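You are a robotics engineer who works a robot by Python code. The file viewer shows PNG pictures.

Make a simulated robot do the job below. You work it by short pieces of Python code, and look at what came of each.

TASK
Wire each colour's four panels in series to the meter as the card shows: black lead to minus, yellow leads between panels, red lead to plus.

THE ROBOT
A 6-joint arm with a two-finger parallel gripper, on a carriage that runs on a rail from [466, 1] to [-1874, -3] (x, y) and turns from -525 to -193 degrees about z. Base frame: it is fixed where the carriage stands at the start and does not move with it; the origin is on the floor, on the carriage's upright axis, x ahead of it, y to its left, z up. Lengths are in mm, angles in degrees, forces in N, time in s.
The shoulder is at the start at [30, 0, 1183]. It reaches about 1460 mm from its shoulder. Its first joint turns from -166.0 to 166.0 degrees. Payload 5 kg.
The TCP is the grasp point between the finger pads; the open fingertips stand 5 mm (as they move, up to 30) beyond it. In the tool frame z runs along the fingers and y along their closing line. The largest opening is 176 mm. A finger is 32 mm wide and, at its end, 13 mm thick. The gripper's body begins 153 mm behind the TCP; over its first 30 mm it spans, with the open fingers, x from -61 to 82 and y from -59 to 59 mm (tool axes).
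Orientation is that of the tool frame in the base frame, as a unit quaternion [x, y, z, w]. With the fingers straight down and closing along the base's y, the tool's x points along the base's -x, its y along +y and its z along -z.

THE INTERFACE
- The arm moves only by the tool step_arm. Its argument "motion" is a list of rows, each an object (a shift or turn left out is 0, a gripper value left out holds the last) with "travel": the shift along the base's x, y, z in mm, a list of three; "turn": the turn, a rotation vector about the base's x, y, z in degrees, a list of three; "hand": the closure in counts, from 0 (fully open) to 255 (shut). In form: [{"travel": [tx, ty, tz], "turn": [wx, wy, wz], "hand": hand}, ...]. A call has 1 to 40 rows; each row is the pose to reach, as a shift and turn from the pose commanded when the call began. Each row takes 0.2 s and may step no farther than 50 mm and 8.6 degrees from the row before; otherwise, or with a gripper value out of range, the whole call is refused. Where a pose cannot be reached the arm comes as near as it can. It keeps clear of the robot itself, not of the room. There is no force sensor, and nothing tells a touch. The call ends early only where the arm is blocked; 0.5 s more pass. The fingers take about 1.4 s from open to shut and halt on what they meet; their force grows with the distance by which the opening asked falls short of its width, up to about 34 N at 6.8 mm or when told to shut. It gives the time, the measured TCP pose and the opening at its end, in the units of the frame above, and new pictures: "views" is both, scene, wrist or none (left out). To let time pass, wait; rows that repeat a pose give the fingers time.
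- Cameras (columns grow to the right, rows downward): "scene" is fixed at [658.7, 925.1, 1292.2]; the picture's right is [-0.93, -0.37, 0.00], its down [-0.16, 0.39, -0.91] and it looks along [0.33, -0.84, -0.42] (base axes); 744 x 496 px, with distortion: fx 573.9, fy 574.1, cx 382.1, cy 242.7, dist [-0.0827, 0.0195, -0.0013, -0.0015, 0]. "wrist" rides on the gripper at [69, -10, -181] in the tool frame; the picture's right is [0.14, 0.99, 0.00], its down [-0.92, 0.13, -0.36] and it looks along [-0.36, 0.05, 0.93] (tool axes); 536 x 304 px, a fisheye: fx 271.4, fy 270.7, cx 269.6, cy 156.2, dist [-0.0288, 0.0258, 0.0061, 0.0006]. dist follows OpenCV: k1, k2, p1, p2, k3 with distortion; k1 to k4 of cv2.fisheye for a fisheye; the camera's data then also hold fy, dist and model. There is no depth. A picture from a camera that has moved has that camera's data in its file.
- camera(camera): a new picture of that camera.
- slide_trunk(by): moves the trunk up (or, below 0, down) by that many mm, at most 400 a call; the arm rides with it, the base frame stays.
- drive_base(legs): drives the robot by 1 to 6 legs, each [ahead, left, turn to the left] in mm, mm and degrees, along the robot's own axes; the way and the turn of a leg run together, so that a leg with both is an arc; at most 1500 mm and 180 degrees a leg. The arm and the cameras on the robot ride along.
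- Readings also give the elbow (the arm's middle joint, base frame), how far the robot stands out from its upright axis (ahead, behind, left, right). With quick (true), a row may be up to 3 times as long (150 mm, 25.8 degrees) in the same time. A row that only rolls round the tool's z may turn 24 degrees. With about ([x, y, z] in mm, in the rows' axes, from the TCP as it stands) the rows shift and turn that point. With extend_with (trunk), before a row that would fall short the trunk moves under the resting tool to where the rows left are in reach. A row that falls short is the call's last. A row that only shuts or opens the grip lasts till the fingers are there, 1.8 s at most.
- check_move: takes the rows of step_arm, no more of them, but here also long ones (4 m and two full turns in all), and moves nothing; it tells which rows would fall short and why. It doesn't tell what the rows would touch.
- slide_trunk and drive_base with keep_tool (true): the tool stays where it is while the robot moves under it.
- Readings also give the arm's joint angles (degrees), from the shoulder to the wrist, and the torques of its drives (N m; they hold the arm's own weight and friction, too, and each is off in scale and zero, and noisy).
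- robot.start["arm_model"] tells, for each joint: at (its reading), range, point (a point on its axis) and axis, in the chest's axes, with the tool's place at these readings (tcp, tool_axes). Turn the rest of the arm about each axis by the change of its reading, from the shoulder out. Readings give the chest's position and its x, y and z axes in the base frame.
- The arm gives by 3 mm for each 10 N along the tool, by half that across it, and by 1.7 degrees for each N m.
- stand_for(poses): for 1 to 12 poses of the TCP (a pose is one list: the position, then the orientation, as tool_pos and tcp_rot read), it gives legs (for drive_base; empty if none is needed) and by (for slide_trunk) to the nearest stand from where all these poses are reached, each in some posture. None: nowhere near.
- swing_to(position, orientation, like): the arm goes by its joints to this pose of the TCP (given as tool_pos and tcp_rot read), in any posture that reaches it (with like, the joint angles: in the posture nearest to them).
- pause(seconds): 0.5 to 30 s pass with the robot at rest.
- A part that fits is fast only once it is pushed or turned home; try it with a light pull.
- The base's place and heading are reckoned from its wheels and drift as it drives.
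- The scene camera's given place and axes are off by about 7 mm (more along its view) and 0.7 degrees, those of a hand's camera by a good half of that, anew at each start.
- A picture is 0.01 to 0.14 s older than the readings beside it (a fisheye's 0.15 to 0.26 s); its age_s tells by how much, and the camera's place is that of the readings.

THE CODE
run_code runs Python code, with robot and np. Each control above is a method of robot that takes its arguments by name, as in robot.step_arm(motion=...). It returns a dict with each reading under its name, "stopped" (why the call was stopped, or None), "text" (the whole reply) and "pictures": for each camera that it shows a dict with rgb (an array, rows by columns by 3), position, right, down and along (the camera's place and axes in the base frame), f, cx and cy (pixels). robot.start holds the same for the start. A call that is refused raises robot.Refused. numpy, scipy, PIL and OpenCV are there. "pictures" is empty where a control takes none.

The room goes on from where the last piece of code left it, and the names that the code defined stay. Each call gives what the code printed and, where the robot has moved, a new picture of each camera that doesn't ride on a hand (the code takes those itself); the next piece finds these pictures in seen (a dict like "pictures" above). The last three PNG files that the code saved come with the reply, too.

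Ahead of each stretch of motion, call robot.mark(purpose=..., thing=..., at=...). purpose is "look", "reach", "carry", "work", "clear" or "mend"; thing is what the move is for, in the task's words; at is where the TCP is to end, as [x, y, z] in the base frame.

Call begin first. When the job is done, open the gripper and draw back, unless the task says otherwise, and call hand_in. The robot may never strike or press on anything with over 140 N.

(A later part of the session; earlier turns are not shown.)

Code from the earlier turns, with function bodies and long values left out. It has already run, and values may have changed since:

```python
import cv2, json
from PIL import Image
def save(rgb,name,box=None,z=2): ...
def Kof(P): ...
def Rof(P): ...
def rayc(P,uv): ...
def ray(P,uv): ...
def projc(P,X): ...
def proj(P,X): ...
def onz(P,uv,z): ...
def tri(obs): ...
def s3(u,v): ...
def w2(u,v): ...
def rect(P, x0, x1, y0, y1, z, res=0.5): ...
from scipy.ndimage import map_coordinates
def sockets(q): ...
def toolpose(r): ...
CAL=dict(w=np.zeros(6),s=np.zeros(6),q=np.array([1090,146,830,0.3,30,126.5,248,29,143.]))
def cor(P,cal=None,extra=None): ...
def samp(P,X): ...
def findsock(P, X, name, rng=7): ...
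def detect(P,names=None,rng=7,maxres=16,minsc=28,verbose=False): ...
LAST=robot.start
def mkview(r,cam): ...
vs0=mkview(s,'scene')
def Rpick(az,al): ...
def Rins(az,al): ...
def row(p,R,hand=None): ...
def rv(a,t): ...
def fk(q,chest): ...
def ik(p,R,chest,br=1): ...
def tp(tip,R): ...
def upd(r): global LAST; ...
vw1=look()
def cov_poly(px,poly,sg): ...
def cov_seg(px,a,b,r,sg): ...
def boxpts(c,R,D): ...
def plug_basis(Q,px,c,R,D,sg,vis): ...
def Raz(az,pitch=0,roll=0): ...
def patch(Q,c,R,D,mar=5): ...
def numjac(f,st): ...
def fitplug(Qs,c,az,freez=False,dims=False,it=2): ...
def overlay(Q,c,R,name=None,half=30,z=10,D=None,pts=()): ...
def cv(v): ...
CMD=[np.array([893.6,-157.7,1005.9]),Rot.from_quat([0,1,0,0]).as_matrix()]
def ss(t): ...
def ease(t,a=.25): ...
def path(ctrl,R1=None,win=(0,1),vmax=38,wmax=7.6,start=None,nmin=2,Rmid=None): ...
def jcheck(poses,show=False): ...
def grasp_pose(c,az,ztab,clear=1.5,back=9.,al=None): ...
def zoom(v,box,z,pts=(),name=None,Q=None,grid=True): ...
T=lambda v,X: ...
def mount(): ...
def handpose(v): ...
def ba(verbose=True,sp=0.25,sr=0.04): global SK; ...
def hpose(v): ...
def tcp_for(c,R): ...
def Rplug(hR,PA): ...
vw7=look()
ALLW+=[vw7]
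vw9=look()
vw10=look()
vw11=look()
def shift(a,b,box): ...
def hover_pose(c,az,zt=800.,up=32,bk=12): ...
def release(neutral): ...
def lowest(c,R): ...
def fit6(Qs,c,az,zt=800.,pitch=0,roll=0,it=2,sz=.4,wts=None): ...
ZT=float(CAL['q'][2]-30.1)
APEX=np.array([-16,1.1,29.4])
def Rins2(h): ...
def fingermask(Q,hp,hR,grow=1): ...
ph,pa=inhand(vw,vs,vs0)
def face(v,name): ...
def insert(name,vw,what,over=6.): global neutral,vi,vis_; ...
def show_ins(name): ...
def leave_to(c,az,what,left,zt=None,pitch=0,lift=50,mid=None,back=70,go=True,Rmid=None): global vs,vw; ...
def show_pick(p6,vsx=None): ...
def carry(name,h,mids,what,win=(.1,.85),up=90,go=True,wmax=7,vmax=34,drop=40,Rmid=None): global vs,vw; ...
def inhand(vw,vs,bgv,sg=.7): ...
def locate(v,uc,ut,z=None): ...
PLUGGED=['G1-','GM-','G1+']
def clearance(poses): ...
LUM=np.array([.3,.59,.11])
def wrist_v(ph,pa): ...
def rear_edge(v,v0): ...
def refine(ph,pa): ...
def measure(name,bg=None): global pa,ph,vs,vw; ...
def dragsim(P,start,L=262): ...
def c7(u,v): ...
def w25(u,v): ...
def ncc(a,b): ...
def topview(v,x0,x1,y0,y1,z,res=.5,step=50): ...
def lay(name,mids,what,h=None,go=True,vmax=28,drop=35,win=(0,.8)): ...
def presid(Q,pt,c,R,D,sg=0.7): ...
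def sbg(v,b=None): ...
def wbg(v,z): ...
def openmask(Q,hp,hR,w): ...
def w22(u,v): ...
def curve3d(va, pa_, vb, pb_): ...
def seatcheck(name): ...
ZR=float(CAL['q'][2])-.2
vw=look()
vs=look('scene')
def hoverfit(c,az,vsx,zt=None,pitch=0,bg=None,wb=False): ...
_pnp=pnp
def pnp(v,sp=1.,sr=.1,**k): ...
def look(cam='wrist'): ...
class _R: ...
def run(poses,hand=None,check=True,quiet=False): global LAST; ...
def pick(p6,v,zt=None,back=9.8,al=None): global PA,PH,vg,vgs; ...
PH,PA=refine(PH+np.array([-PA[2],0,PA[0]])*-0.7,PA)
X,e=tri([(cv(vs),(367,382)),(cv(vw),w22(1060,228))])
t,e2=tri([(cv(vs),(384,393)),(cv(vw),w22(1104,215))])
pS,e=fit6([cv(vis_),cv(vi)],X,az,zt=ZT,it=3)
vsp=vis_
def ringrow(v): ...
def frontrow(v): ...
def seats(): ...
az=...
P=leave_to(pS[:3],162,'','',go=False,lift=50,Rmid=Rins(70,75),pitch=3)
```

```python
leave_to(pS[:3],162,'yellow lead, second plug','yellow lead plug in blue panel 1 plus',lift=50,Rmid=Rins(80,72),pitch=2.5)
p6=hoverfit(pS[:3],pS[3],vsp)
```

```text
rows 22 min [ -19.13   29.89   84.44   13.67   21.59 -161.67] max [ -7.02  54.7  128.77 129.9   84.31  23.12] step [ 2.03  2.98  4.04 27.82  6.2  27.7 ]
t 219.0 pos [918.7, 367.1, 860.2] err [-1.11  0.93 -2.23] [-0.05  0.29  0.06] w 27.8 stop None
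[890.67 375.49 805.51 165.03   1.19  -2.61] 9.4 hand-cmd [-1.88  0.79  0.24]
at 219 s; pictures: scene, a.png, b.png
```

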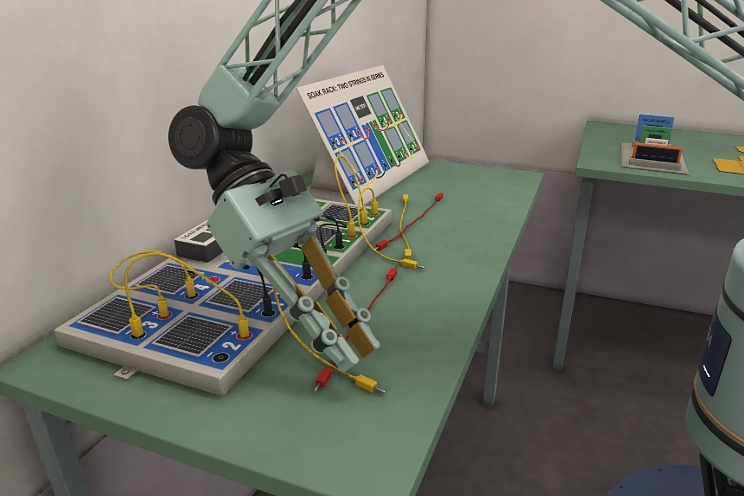

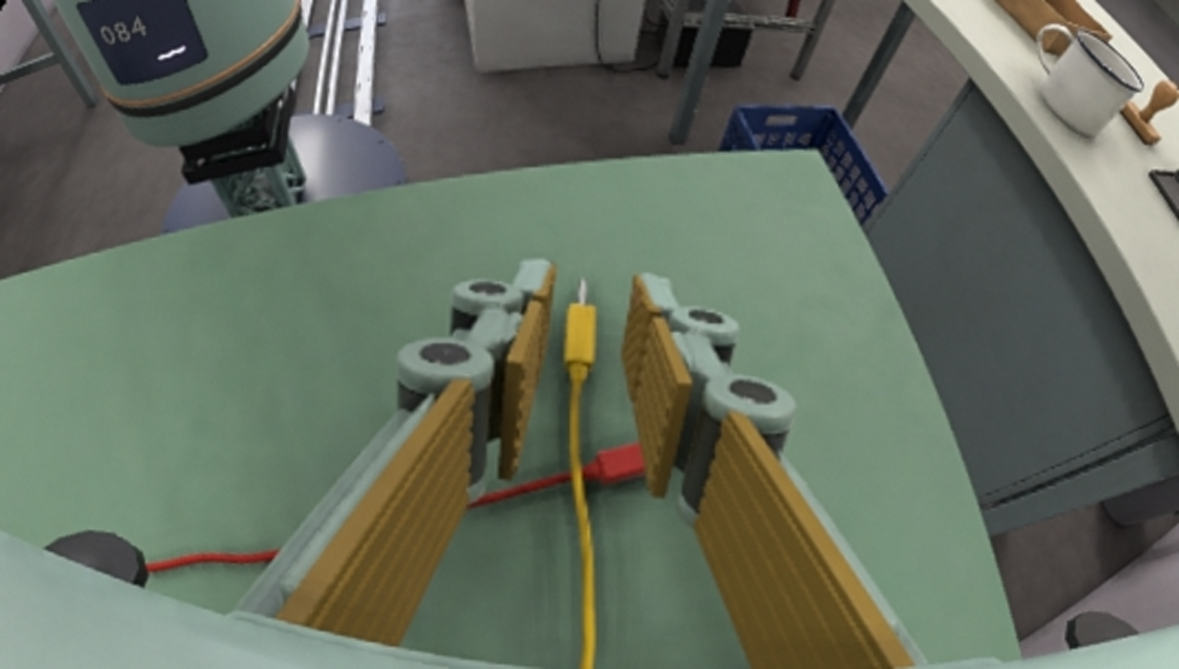

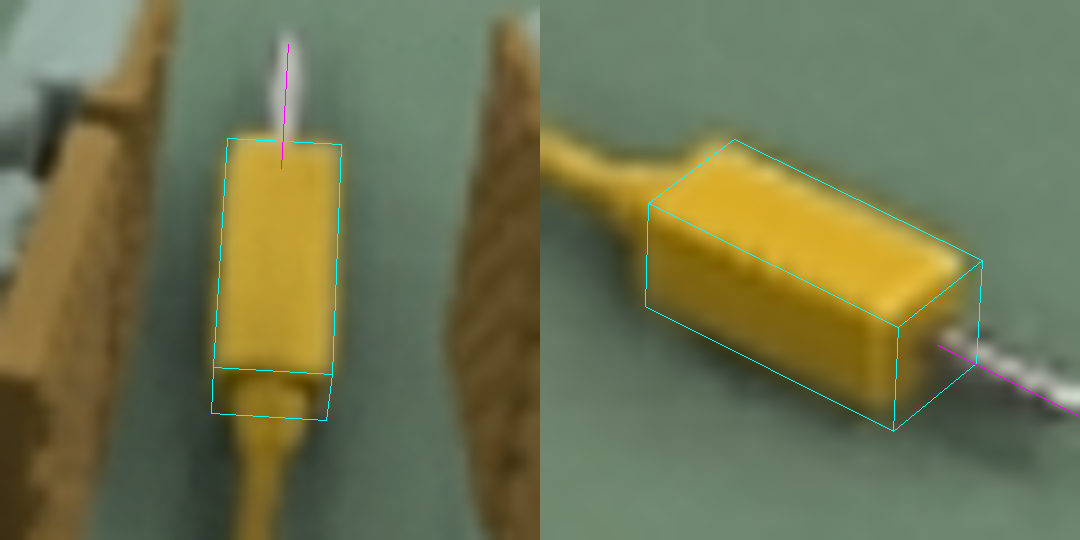

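```python
p6[4]=0; p6[2]=805.5; pick(p6,vw,al=47.5,back=10.3); BG=vsp
mids=[[915,410,930],[1020,440,940]]
for Rm in (None,Rins(-40,90)):
    P=carry('B2-',-10,mids,'',go=False,up=70,wmax=6.5,Rmid=Rm); print(); clearance(P)
```

```text
t 220.9 pos [910.7, 369.0, 830.4] err [-1.64  0.67 -2.19] [ 0.2   0.22 -0.06] w 12.1 stop None
PH [-5.08  1.05 34.47] alpha 47.5 n 0 off [-1.5   0.63 -0.15] [-0.87  0.55 -0.55]
rows 19 min [-42.79  33.61  85.2  -97.18  26.05  20.8 ] max [-19.97  56.9  114.87  25.6   82.55 141.76] step [ 1.76  3.47  2.4  18.16  5.55 18.28]
[891. 375. 814.];[890. 379. 838.];[893. 387. 863.];[899. 393. 873.];[906. 397. 880.];[914. 401. 886.];[924. 406. 891.];[935. 410. 896.];[947. 414. 900.];[960. 417. 903.];[973. 420. 906.];[987. 422. 907.];[1002.  424.  908.];[1016.  426.  909.];[1029.  427.  908.];[1043.  427.  906.];[1065.  427.  896.];[1078.  425.  876.];[1079.  425.  868.];
{'B1-': 44, 'B2+': 28, 'B1+': 63}
rows 19 min [-42.85  34.1   85.2  -97.18  28.87  20.8 ] max [-19.97  56.9  114.92  25.6   82.63 141.76] step [ 2.1   3.71  2.77 15.76  5.72 13.28]
[891. 375. 814.];[890. 379. 839.];[894. 388. 863.];[899. 393. 872.];[906. 397. 879.];[914. 401. 885.];[923. 405. 891.];[934. 409. 896.];[946. 412. 900.];[960. 415. 903.];[974. 418. 906.];[988. 420. 908.];[1003.  422.  909.];[1017.  424.  909.];[1030.  425.  908.];[1043.  426.  906.];[1064.  427.  897.];[1078.  425.  876.];[1079.  425.  868.];
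{'B1-': 44, 'B2+': 28, 'B1+': 63}
at 221 s; pictures: scene
```

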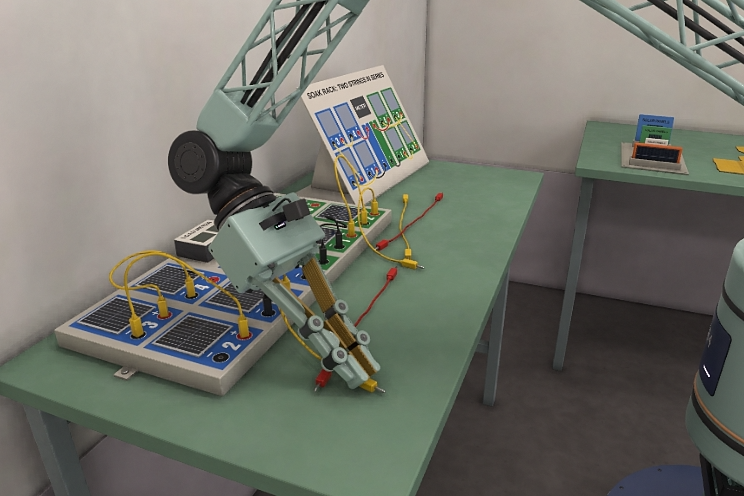

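```python
mids=[[950,375,915],[1020,425,940]]
carry('B2-',-10,mids,'yellow lead plug to blue panel 2 minus',up=55,wmax=6.5,win=(.05,.85))
```

```text
rows 18 min [-42.57  33.56  85.2  -97.18  25.29  20.8 ] max [-19.96  56.9  115.16  25.6   81.23 141.76] step [ 1.88  3.67  2.63 18.81  5.68 19.09]
t 225.2 pos [1049.8, 429.9, 888.4] err [-2.19  1.36 -1.26] [ 0.37  0.21 -0.08] w 12.1 stop None
pnp 2 [ 0.72  0.3  -1.31 -0.1  -0.01 -0.08] rms 0.06
in-hand shift (h, axis, pitch) [-0.  0. -0.] rms 3.8 npx 36
rear edge 156.6 26 axis shift -1.29
tip-sock [-3.81  1.36  9.43] [-0.    0.01 -1.  ] hand-cmd [-3.64  1.05 -0.25] ph [-5.95  1.1  33.52]
at 225 s; pictures: scene, c.png, a.png
```

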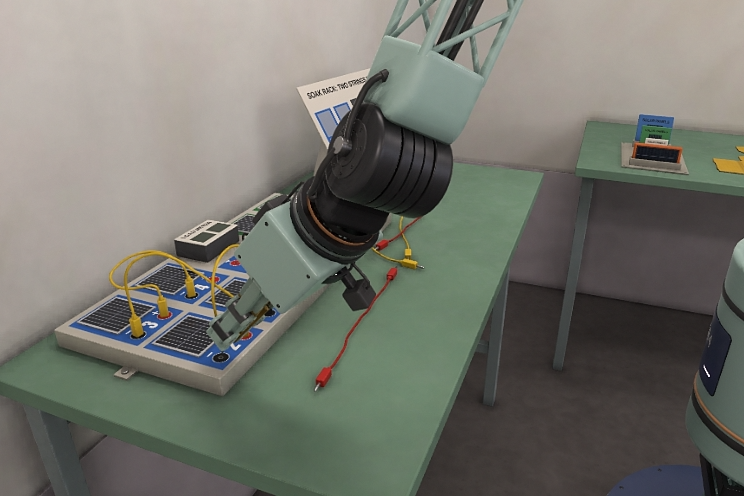

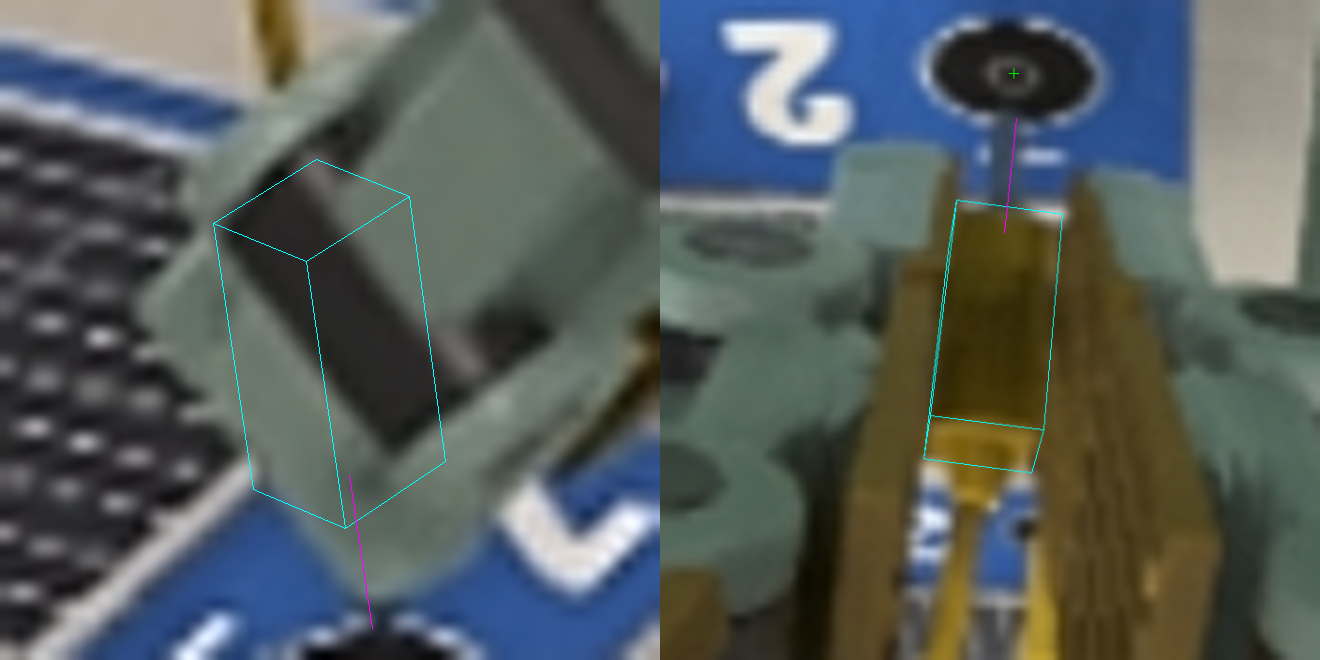

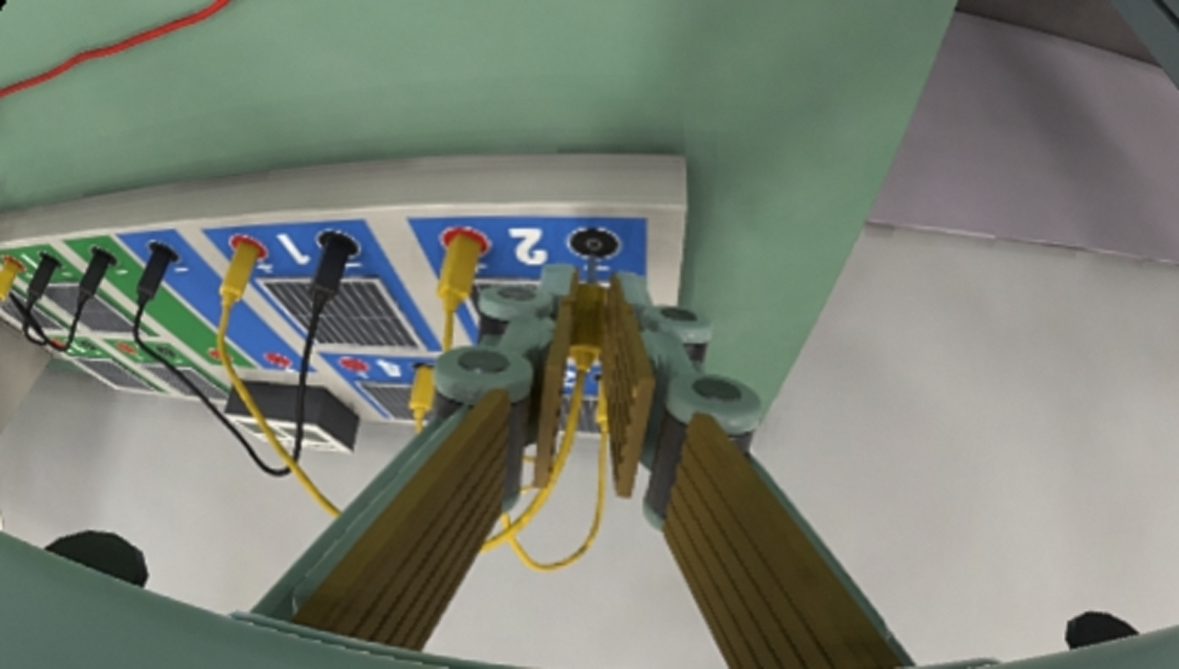

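```python
_q=CAL['q']; gx,gy=np.meshgrid(np.arange(1058,1345,1.5),np.arange(-155,460,1.5),indexing='ij'); GP=np.c_[gx.ravel(),gy.ravel(),np.full(gx.size,_q[2]-.1)]
def inpanel(X,m):
    return np.any([(abs(X[:,0]-x)<40+m)&(abs(X[:,1]-y)<40+m) for x in(1144,1284) for y in(397,277,27,-93)],0)
keep=~inpanel(GP,7)&~((GP[:,0]>1255)&(GP[:,1]>30)&(GP[:,1]<210))
GP=GP[keep]
def feat(rgb,s):
    I=cv2.GaussianBlur(rgb.astype(np.float32),(0,0),s)+8; return np.log(I[...,0]),np.log(I[...,0]/I[...,2]),np.log(I[...,0]/I[...,1])
def sampf(F,uv): return np.stack([map_coordinates(f,[uv[:,1],uv[:,0]],order=1,mode='nearest') for f in F],1)
REF=sampf(feat(vs0['rgb'],.6),proj(cv(vs0),GP))
def dense(v,rad=260):
    Q=cv(v); hp,hR=hpose(v); h,w=v['rgb'].shape[:2]; m=np.zeros((h,w),np.uint8)
    def block(X,g=0): cv2.fillConvexPoly(m,cv2.convexHull(np.round(proj(Q,X)).astype(np.int32)),1)
    wd=v['w']/2
    for sgn in(-1,1):
        for (z0,z1,y0,y1) in((-2,31,0,wd+15),(-70,-2,0,wd+29),(-130,-70,0,50)): block(hp+np.array([(a,1+sgn*b,z) for a in(-20,20) for b in(y0,y1) for z in(z0,z1)])@hR.T)
    if v['w']<14: block(hp+np.array([PH+PA*s_+[a,b,0] for s_ in(0,31) for a in(-4,4) for b in(-4,4)])@hR.T)
    for n in PLUGGED: block(SK[n]+np.array([(a,b,z) for a in(-9,9) for b in(-9,9) for z in(0,38)]))
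    I=v['rgb'].astype(float); m|=((I[...,0]>1.7*I[...,2])&(I[...,1]>1.4*I[...,2])&(I[...,1]>.55*I[...,0])).astype(np.uint8)
    m[-25:]=1; m=cv2.dilate(m,np.ones((5,5),np.uint8)); m[:2]=1; m[:,:2]=1; m[:,-2:]=1
    uv=proj(Q,GP); ok=(uv>0).all(1)&(uv[:,0]<w-1)&(uv[:,1]<h-1)&(np.linalg.norm(GP-hp,axis=1)<rad); ok[ok]=m[uv[ok,1].round().astype(int),uv[ok,0].round().astype(int)]==0
    X=GP[ok]; Rf=REF[ok]; F=feat(v['rgb'],1.0); e=v['ex'].copy(); d=(X[:,:2]-X[:,:2].mean(0))/100
    for it in range(8):
        g=lambda e:sampf(F,proj(cor(v,extra=e),X)); I0=g(e); J=np.stack([(g(e+s_)-g(e-s_))/(2*s_.sum()) for s_ in np.diag([.3]*3+[.08]*3)],2)
        H=np.diag(1/np.array([1.2]*3+[.12]*3)**2); b=-H@e
        for c in range(3):
            B=np.c_[Rf,np.ones(len(X)),d,d*d]; wt=np.ones(len(X))
            for k in range(4):
                co=np.linalg.lstsq(B*wt[:,None]**.5,I0[:,c]*wt**.5,rcond=None)[0]; r=I0[:,c]-B@co; wt=1/(1+(r/.12)**2)**2
            W=wt/(.1**2*25); H+=J[:,c].T@(J[:,c]*W[:,None]); b-=J[:,c].T@(r*W)
        e=e+np.linalg.solve(H,b)
    return e,len(X),np.sqrt(np.diag(np.linalg.inv(H)))
def trydense(v):
    e,n,sd=dense(v); u=dict(v,ex=e); print('sockets',len(v['obs']),v['ex'],'dense',e,n,'sd',sd[:3],'hand moves',hpose(u)[0]-hpose(v)[0]); return u
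for v in [vw7,vw11]+[x for x in ALLW if len(x['obs'])>=7 and x['tp'][1]>150 and x['tp'][2]<900][:3]: trydense(v)
u=trydense(vw); print(hpose(u)[0]-CMD[0])
zoom(vw,(250,96,290,140),20,name='a.png');
```

```text
sockets 12 [ 0.07  0.83  0.21 -0.01  0.05 -0.05] dense [-0.05  1.    0.3   0.03  0.09 -0.03] 9553 sd [0.27 0.31 0.18] hand moves [ 0.06  0.08 -0.02]
sockets 10 [ 0.44 -0.69  0.12 -0.24  0.01  0.09] dense [ 0.62  0.1   0.14 -0.06  0.04  0.11] 7745 sd [0.28 0.33 0.3 ] hand moves [-0.1   0.27  0.13]
sockets 8 [-1.17  0.41 -0.76 -0.19 -0.04  0.01] dense [-1.    1.1  -0.98 -0.06 -0.03  0.03] 11218 sd [0.28 0.31 0.23] hand moves [-0.21  0.09  0.32]
sockets 7 [ 0.09  0.28 -0.7  -0.08 -0.1   0.04] dense [-0.01  0.76 -0.64  0.03 -0.08  0.04] 13103 sd [0.24 0.29 0.22] hand moves [0.07 0.08 0.07]
sockets 2 [ 0.72  0.3  -1.31 -0.1  -0.01 -0.08] dense [ 0.89  0.15 -1.09 -0.09 -0.06 -0.02] 3794 sd [0.37 0.38 0.42] hand moves [ 0.11 -0.04 -0.27]
[-3.53  1.02 -0.51]
at 225 s; pictures: a.png
```

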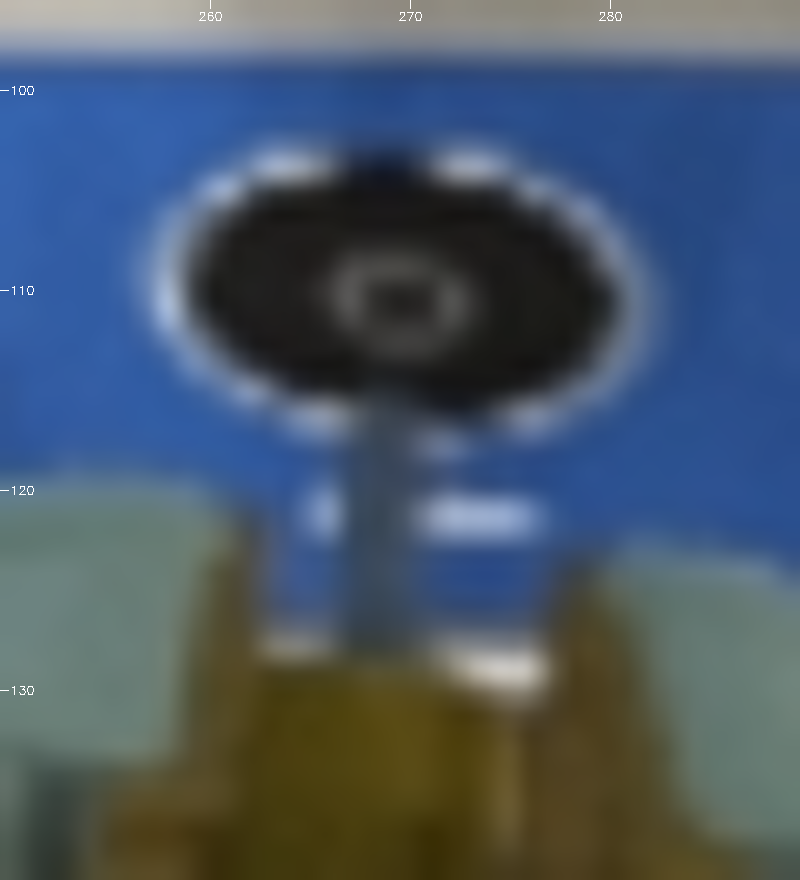

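```python
vw['ex']=u['ex']
def pnp(v,sp=1.,sr=.1,verbose=False,**k):
    _pnp(v,sp=max(sp,1.),sr=sr,verbose=verbose,**k)
    if len(v['obs'])<7:
        try:
            e,n,sd=dense(v)
            if n>1500 and np.abs(e-v['ex'])[:3].max()<2.5:
                if verbose: print('dense',e,n)
                v['ex']=e
        except Exception as x: pass
PH,PA=ph,pa; PH[1]=.45
insert('B2-',vw,'yellow lead plug into blue panel 2 minus'); PLUGGED.append('B2-'); show_ins('B2-'); seatcheck('B2-'); print('ring-rear',rear_edge(vi,156.2)[0]-ringrow(vi))
save(vi['rgb'],'a.png',None,2.2)
```

```text
corr [ 3.82 -0.66] entered: give [1.55 0.43 1.39]
pressed: give [-0.03  0.94  5.69] dT2 14.4
pulled: give [ 1.75  0.36 -2.01] rise 0.3 px [-0.56 -0.4 ] face [ 0.07 -0.19  0.23] dT2 -6.1 t 228.0
gap under the plug 0.5 mm
ring-rear 32.69999999999996
at 228 s; pictures: scene, b.png, a.png
```

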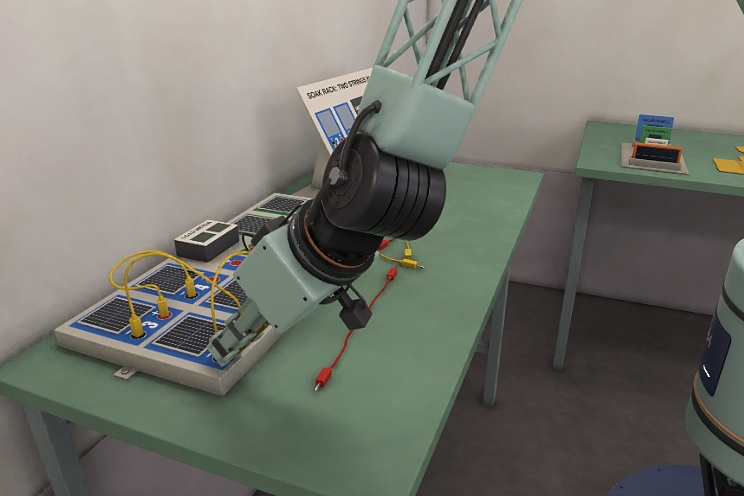

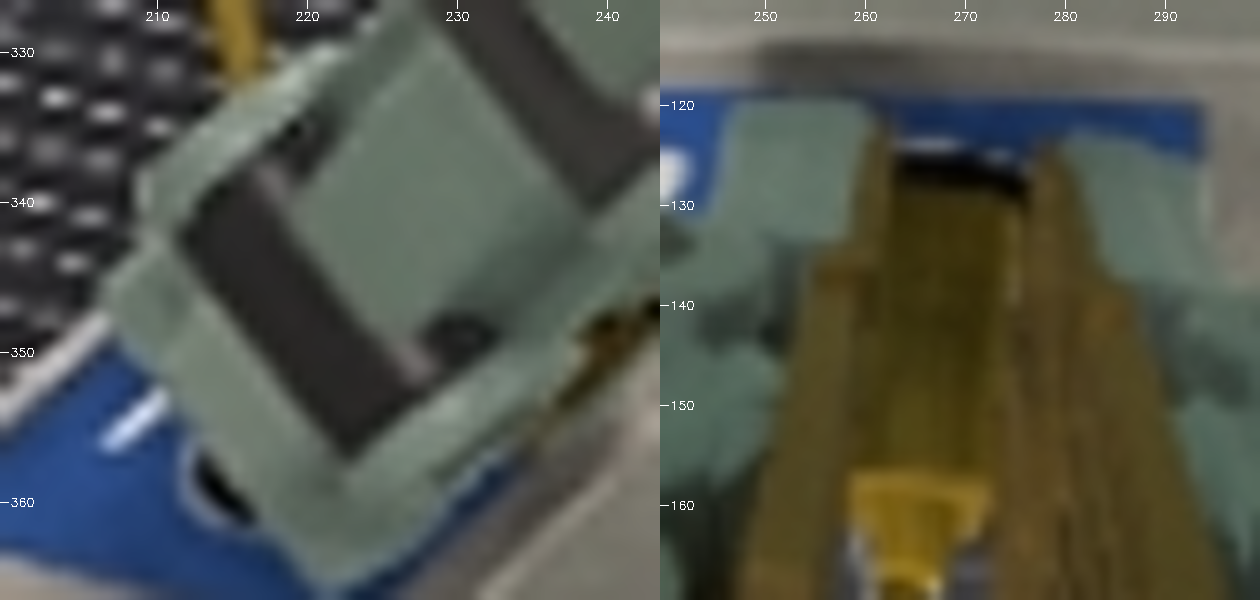

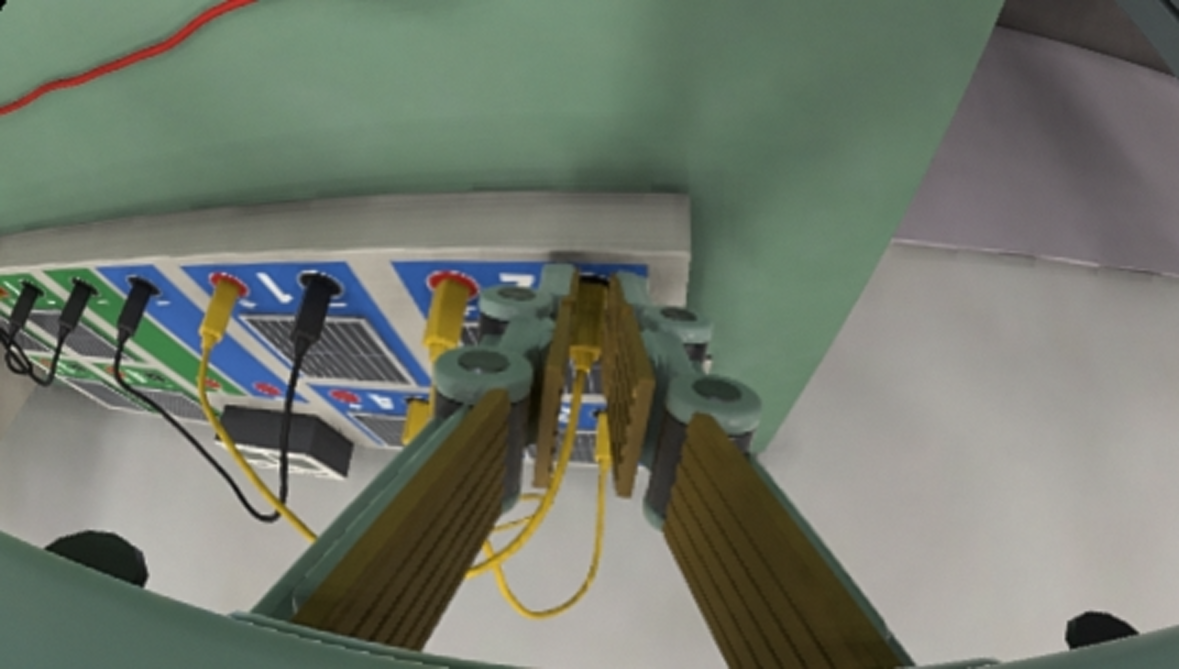

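```python
pR,e=fitplug([cv(vs0),cv(vw1)],np.array([997,-336,805.6]),-90); print(pR[:4],e); OPEN=212
P=leave_to(pR[:3],pR[3],'','',go=False,lift=40,back=110,mid=[880,-60,1010]); print(); clearance(P[2:])
R=Rpick(pR[3],50); clearance([(np.array([pR[0],pR[1]+10,801])-R@APEX,R)])
```

```text
[ 996.93 -332.9   805.6   -91.  ] 7.68368107882918
rows 26 min [ -43.88   24.78  114.1  -100.9    26.21  -27.67] max [  3.76  45.41 122.01 -39.18  53.22 146.  ] step [ 2.74  3.38  2.54  9.51  2.8  16.84]
[1081.27  424.48  860.67];[1063.91  425.87  882.21];[1042.05  416.54  910.04];[1024.91  392.03  929.38];[1013.69  364.98  938.96];[1005.94  340.78  943.78];[998.97 314.44 947.12];[992.34 284.51 949.54];[986.17 251.31 951.03];[980.55 215.36 951.61];[975.76 178.56 951.31];[971.79 141.46 950.24];[968.59 104.14 948.48];[966.16  66.65 946.04];[964.47  29.02 942.94];[963.55  -8.71 939.15];[963.42 -46.49 934.62];[964.13 -84.29 929.28];[ 965.73 -122.03  922.98];[ 968.26 -159.2   915.63];[ 971.7  -194.52  907.26];[ 976.84 -230.76  896.35];[ 983.64 -265.01  882.04];[ 991.8  -294.94  861.7 ];[ 996.8  -310.57  839.63];[ 997.27 -313.1   830.77];
{'G2+': 67, 'B2+': 64, 'B2-': 57}
{'G2+': 51, 'bodyz': 61}
at 228 s; pictures: none, as the robot has not moved
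```

```python
leave_to(pR[:3],pR[3],'red lead plug','yellow lead plug in blue panel 2 minus',lift=40,back=110,mid=[880,-60,1010])
p6=hoverfit(pR[:3],pR[3],vs0); zoom(vs,(80,190,400,400),4,name='c.png');
```

```text
rows 26 min [ -43.88   24.78  114.1  -100.9    26.21  -27.67] max [  3.76  45.41 122.01 -39.18  53.22 146.  ] step [ 2.74  3.38  2.54  9.51  2.8  16.84]
t 234.2 pos [997.1, -299.1, 861.1] err [-1.48  1.78 -0.83] [-0.01  0.03 -0.09] w 30.0 stop None
code80:22: RuntimeWarning: Mean of empty slice.
  X=GP[ok]; Rf=REF[ok]; F=feat(v['rgb'],1.0); e=v['ex'].copy(); d=(X[:,:2]-X[:,:2].mean(0))/100
numpy/_core/_methods.py:136: RuntimeWarning: invalid value encountered in divide
  ret = um.true_divide(
[ 995.77 -332.33  806.03  -91.21   -0.69   -3.69] 7.8 hand-cmd [-2.53  1.48 -1.63]
at 234 s; pictures: scene, a.png, b.png, c.png
```

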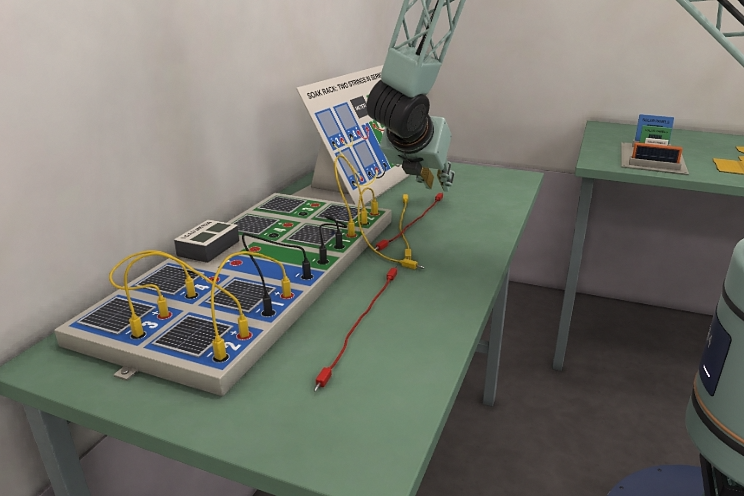

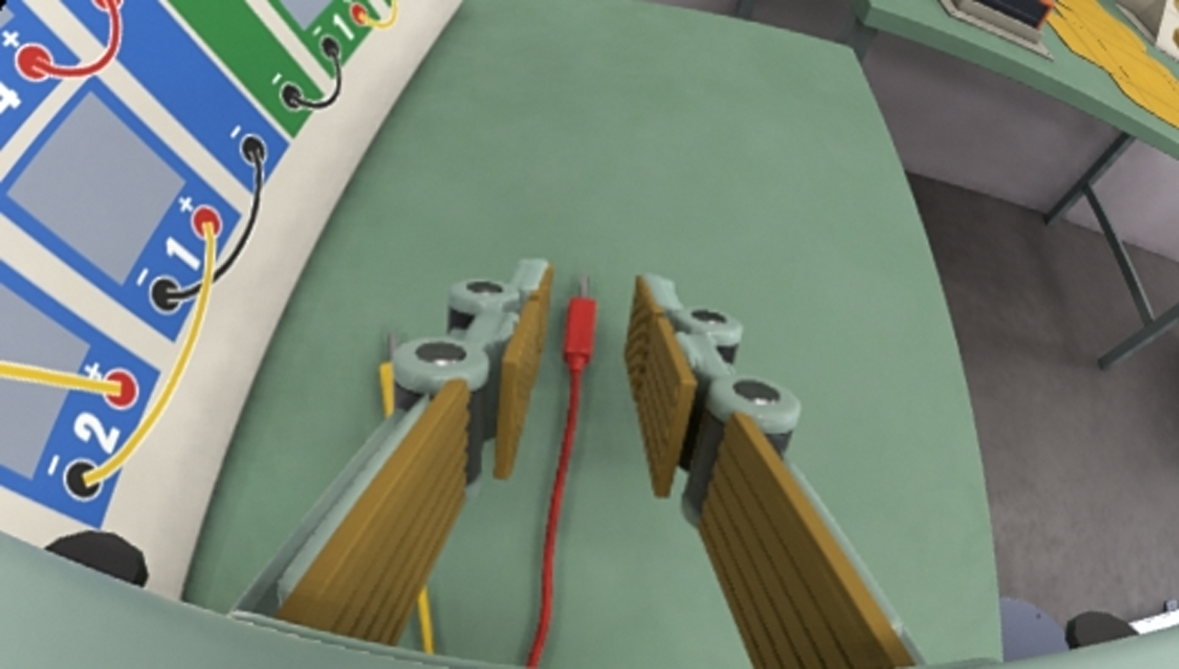

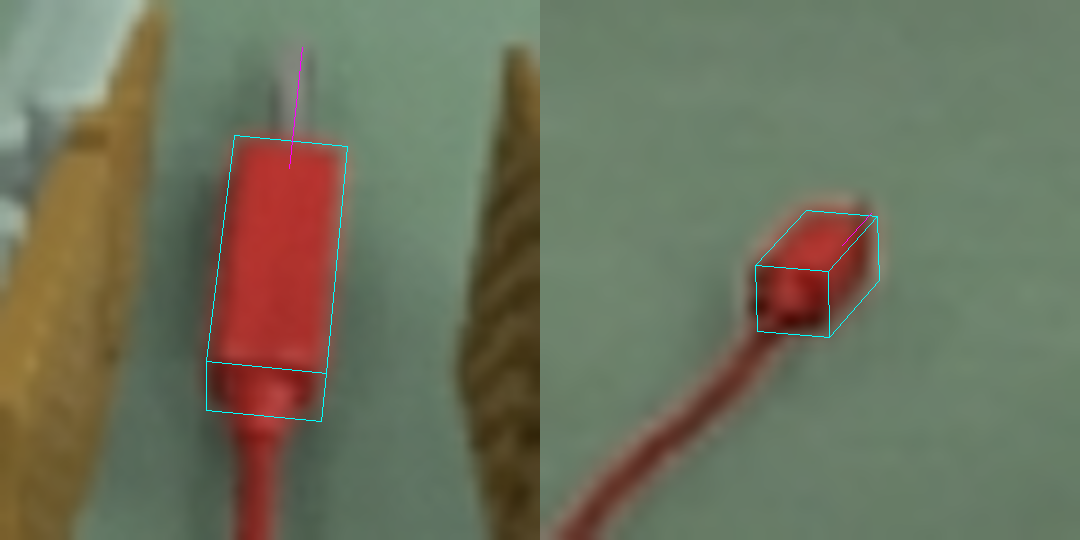

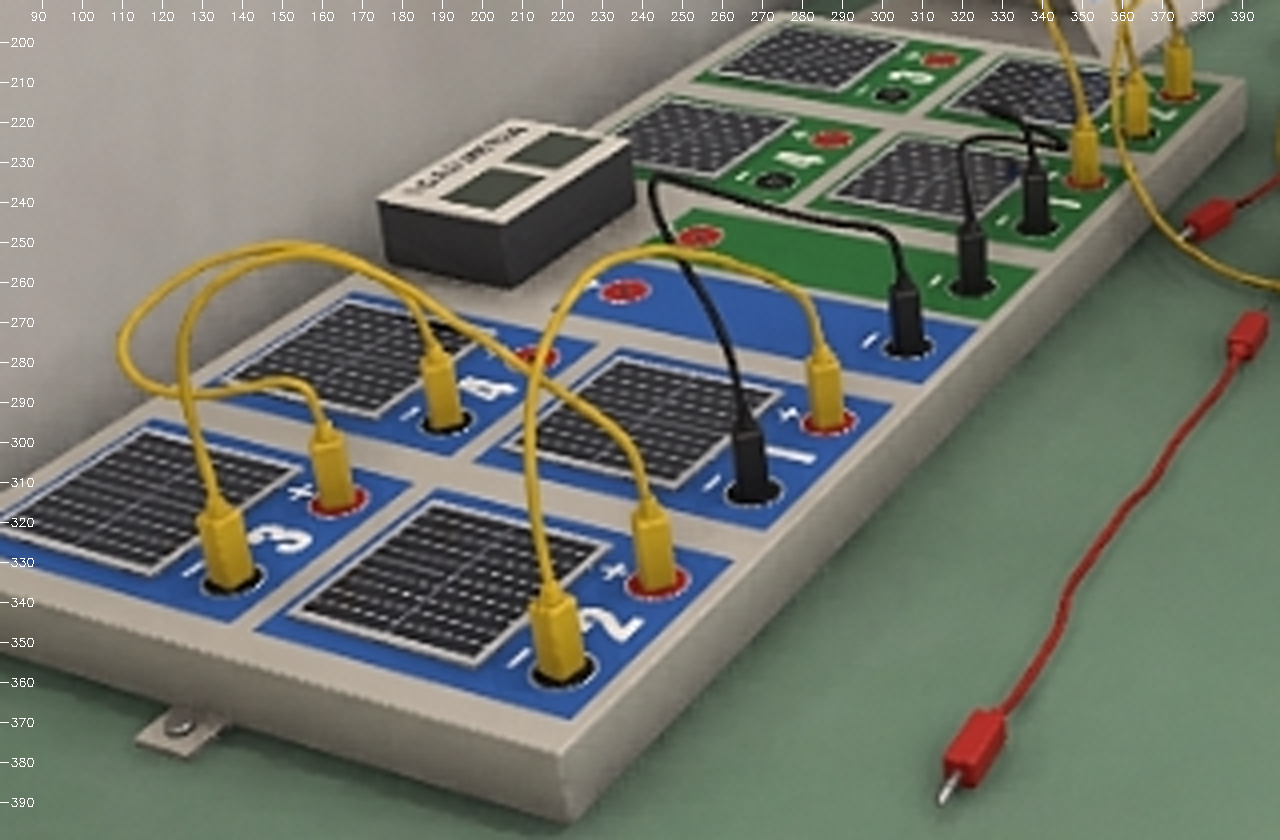

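```python
p6[4]=0; p6[2]=805.6; pick(p6,vw); assert 10.5<LAST['grip_width']<13.5
Ri=Rins2(-17); top=tcp_for([1165,-75,1125],Ri)
P=path([CMD[0]+[0,10,240],[975,-200,1290],[1090,-190,1200],top],Ri,win=(.08,.8),vmax=27); print(jcheck(P,True)); clearance(P)
for q,Rq in P: print((q+Rq@PH).round(),end=';')
robot.mark(purpose='carry',thing='red lead',at=top.tolist())
run(P); vw=look(); vs=look('scene'); pnp(vw,verbose=True); save(vw['rgb'],'a.png',None,2.2)
```

```text
t 236.1 pos [998.9, -310.6, 831.7] err [-0.46  0.91 -1.16] [-0.09  0.1   0.09] w 12.0 stop None
PH [-5.71  1.05 34.7 ] alpha 50.0 n 0 off [-2.03  1.18 -0.9 ] [-0.4   1.89 -0.85]
rows 29 min [  0.49  11.32 105.87 -79.1   12.81 -37.03] max [ 11.91  48.2  116.39 -12.68  53.66  61.19] step [ 2.02  2.57  1.91  9.06  5.17 14.69]
True
{'G2+': 56, 'bodyz': 69}
[ 998. -334.  813.];[ 998. -333.  833.];[ 997. -331.  859.];[ 997. -328.  886.];[ 997. -324.  912.];[ 997. -319.  937.];[ 997. -313.  963.];[ 998. -305.  988.];[ 999. -297. 1012.];[1001. -289. 1034.];[1004. -280. 1055.];[1008. -271. 1075.];[1012. -262. 1092.];[1017. -253. 1108.];[1023. -244. 1123.];[1029. -236. 1135.];[1036. -227. 1146.];[1044. -219. 1155.];[1053. -210. 1162.];[1061. -202. 1168.];[1071. -194. 1171.];[1081. -186. 1174.];[1094. -174. 1174.];[1112. -156. 1168.];[1128. -137. 1158.];[1142. -118. 1147.];[1155.  -97. 1135.];[1163.  -81. 1127.];[1165.  -75. 1125.];t 242.3 pos [1138.5, -67.1, 1147.5] err [-0.68  1.1  -0.41] [0.23 0.35 0.04] w 12.0 stop None
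pnp 7 [-1.3   0.62 -0.52 -0.01 -0.15  0.02] rms 0.04
at 242 s; pictures: scene, a.png
```

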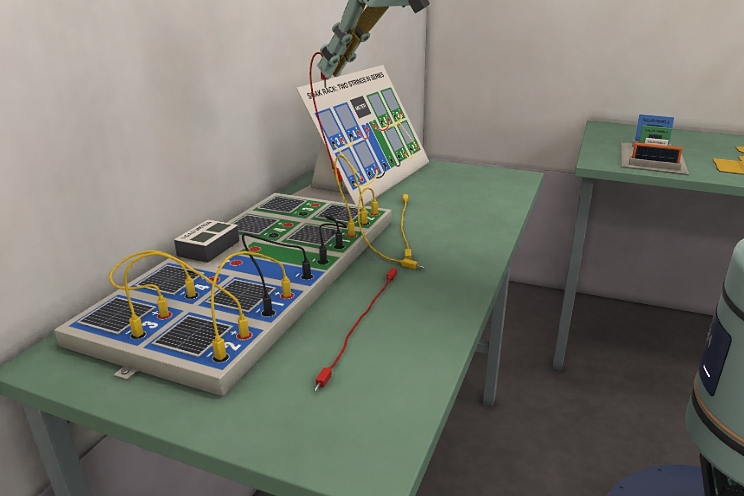

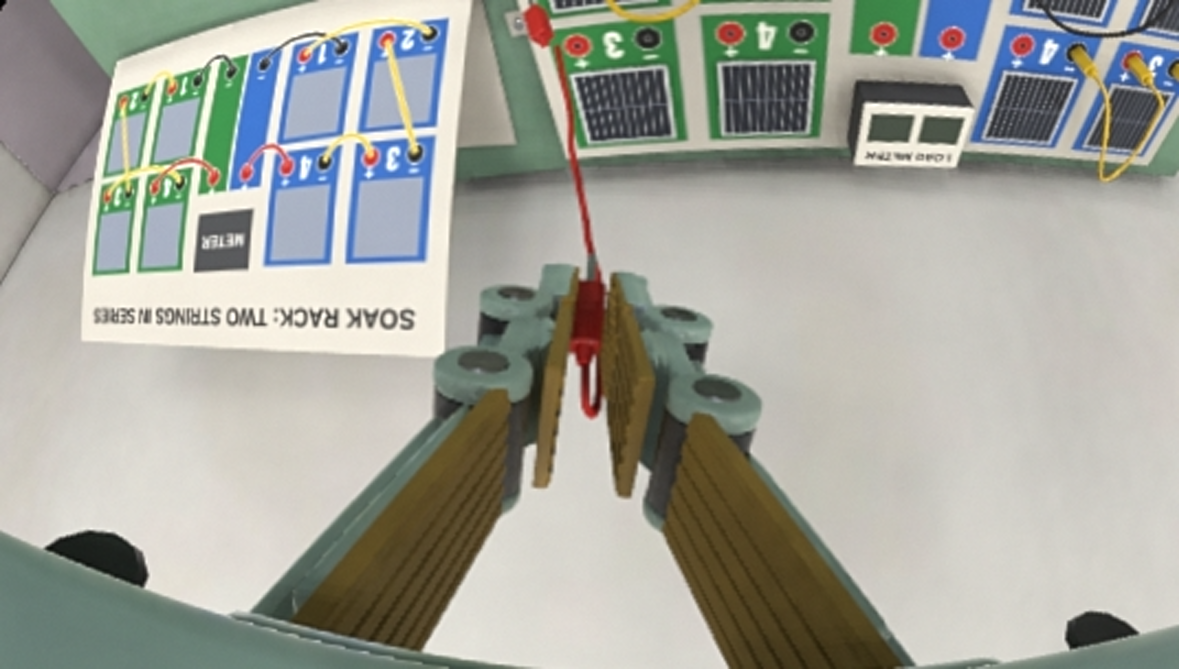

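```python
vw=look(); vs=look('scene'); pnp(vw)
Image.fromarray(np.hstack([zoom(vs,(295,40,375,215),5),zoom(vw,(220,0,320,175),5)])).save('a.png')
print(inhand(vw,vs,vs0))
```

```text
in-hand shift (h, axis, pitch) [-1.8 -0.2  0.3] rms 7.3 npx 105
(array([-4.41,  1.05, 33.35]), array([0.64, 0.  , 0.77]))
at 246 s; pictures: a.png
```

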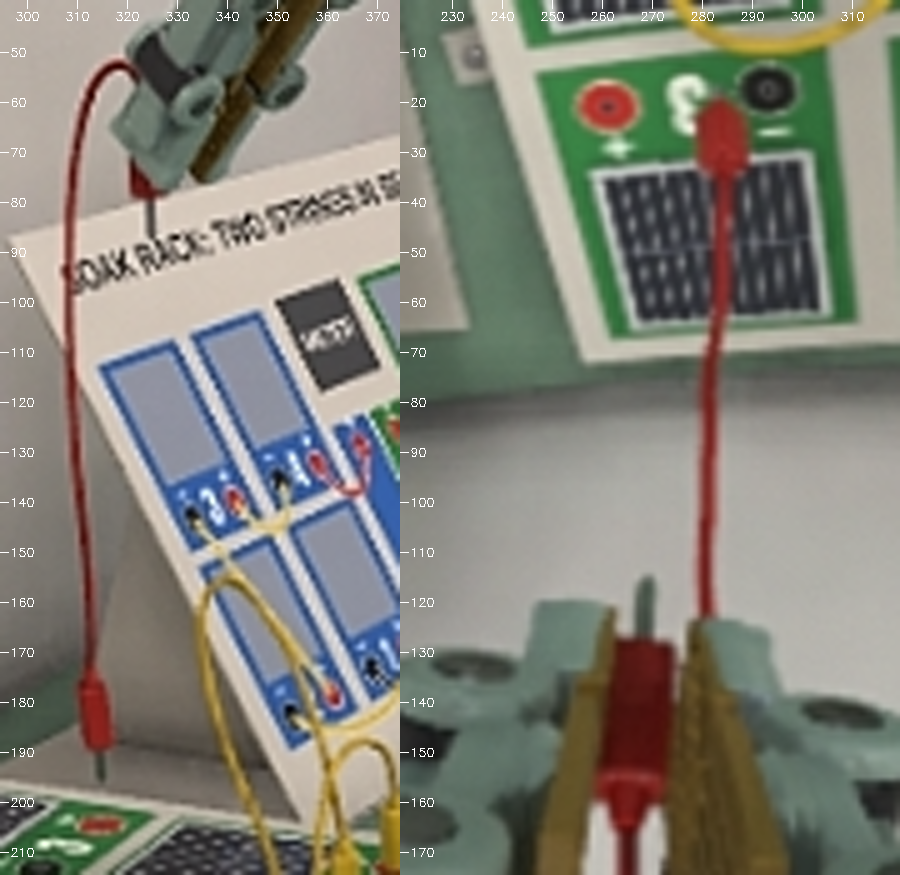

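```python
Hh,e=tri([(cv(vs),(313.7,182)),(cv(vw),(284,27))]); off=Hh-[1165,-75,1125]; print(Hh,e,off)
PH=PH-np.array([-PA[2],0,PA[0]])*.4; BG=vs0
tx,ty=1214-off[0],-78-off[1]; print(tx,ty)
lay('BM+',[[tx-3,ty-22,1085],[tx+5,ty+10,1030],[1205,90,990]],'red lead plug to meter blue plus',h=-14,go=False)
```

```text
[1193.73  -74.25  899.41] [array([0.2, 0.1]), array([0.1, 0.2])] [  28.73    0.75 -225.59]
1185.2735918950164 -78.75299299434232
rows 16 min [ -19.52   18.2   111.59 -108.93   11.01   60.  ] max [  1.18  40.89 115.58 -48.    22.03 137.2 ] step [ 1.92  1.94  0.72 10.95  1.45 11.41]
[1167.  -78. 1119.];[1174.  -82. 1100.];[1181.  -71. 1076.];[1186.  -52. 1056.];[1190.  -31. 1039.];[1194.   -8. 1023.];[1197.   16. 1008.];[1200.   39.  994.];[1203.   63.  979.];[1206.   86.  964.];[1209.  109.  948.];[1212.  131.  931.];[1215.  152.  913.];[1217.  171.  893.];[1219.  181.  875.];[1219.  182.  868.];
{'meter': 40}
at 246 s; pictures: none, as the robot has not moved
```

```python
lay('BM+',[[tx,ty-22,1085],[tx+8,ty+10,1030],[1205,90,990]],'red lead plug to meter blue plus',h=-21)
```

```text
rows 16 min [-21.35  18.2  109.13 -95.67  12.48  60.  ] max [  0.9   41.78 114.61 -48.    25.79 131.21] step [ 2.07  2.    0.84 10.57  1.4  12.12]
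[1167.  -78. 1119.];[1175.  -81. 1100.];[1183.  -70. 1076.];[1188.  -51. 1056.];[1192.  -30. 1039.];[1196.   -7. 1023.];[1199.   16. 1009.];[1202.   40.  994.];[1205.   63.  979.];[1207.   86.  964.];[1210.  109.  948.];[1212.  131.  932.];[1215.  152.  913.];[1217.  171.  893.];[1219.  181.  875.];[1219.  182.  868.];
{'meter': 37}
t 249.7 pos [1193.8, 189.9, 889.6] err [-0.26 -0.44 -0.99] [0.28 0.02 0.38] w 12.0 stop None
pnp 5 [ 0.8  -0.13 -2.75 -0.02 -0.16 -0.1 ] rms 0.07
dense [ 0.45 -0.33 -2.26 -0.04 -0.13 -0.1 ] 19161
in-hand shift (h, axis, pitch) [-0.78  0.07 -0.13] rms 7.5 npx 36
rear edge 154.0 11 axis shift 0.41
tip-sock [-3.11  0.85  7.87] [-0. -0. -1.] hand-cmd [-2.32  0.53 -0.13] ph [-4.52  1.1  34.33]
at 250 s; pictures: scene, c.png, a.png
```

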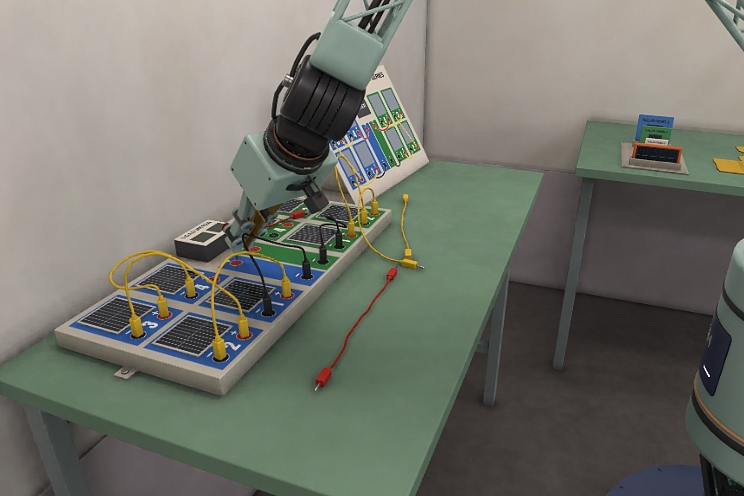

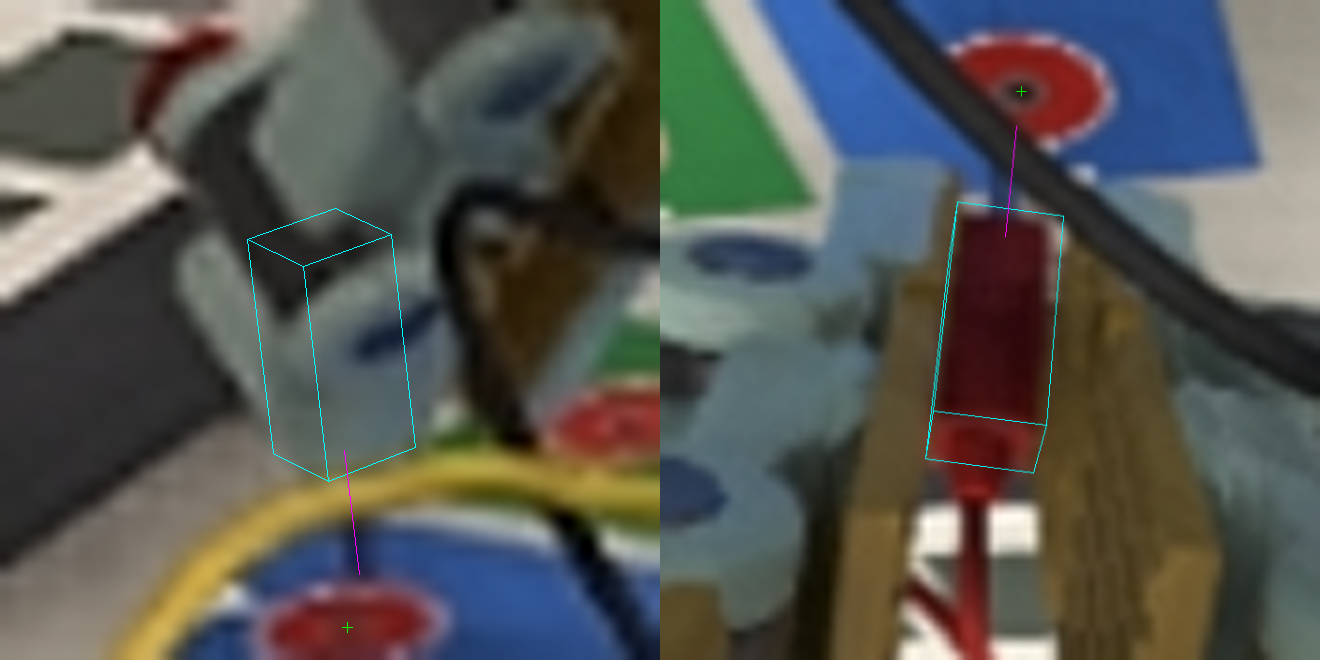

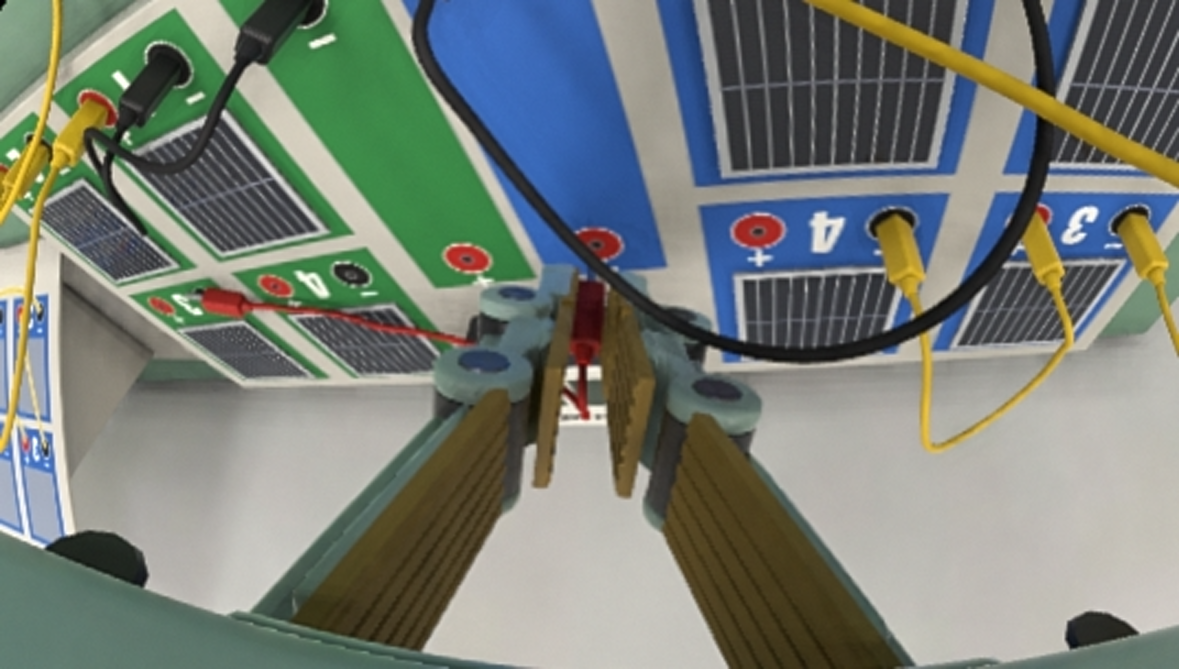

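```python
PH,PA=refine(PH-np.array([-PA[2],0,PA[0]])*.25,PA); PH[1]=.7
insert('BM+',vw,'red lead plug into meter blue plus'); PLUGGED.append('BM+'); show_ins('BM+'); seatcheck('BM+'); print('ring-rear',rear_edge(vi,155.5)[0]-ringrow(vi))
X,e=tri([(cv(vs),(297.5,214.5)),(cv(vw),w22(225,302))]); t=onz(cv(vw),w22(196,293),X[2]); az=np.degrees(np.arctan2(*(t-X)[[1,0]])); print(X,e,t,az)
pS,e=fit6([sbg(vs),wbg(vi,ZR)],X,az,zt=ZR,it=3); print(pS,e); vsp=vs
Image.fromarray(np.hstack([overlay(cv(vi),pS[:3],Raz(*pS[3:]),half=30,z=9),overlay(cv(vs),pS[:3],Raz(*pS[3:]),half=18,z=15)])).save('a.png')
```

```text
rear edge 154.0 11 axis shift 0.78
corr [ 2.72 -0.28] entered: give [-0.09  1.79  0.35]
pressed: give [-0.91  2.02  5.95] dT2 16.9
pulled: give [ 0.89  1.25 -1.75] rise 0.3 px [-0.38  0.03] face [ 0.23 -0.07 -0.05] dT2 -2.1 t 252.5
gap under the plug 0.3 mm
ring-rear 31.30000000000001
[1218.1   -41.48  836.28] [array([-0. , -0.1]), array([-0. , -0.1])] [1205.59  -57.16  836.28] -128.57875792745324
[1218.89  -43.21  835.37 -110.04   -0.26   -0.06] 11.451838444864748
at 252 s; pictures: scene, b.png, a.png
```

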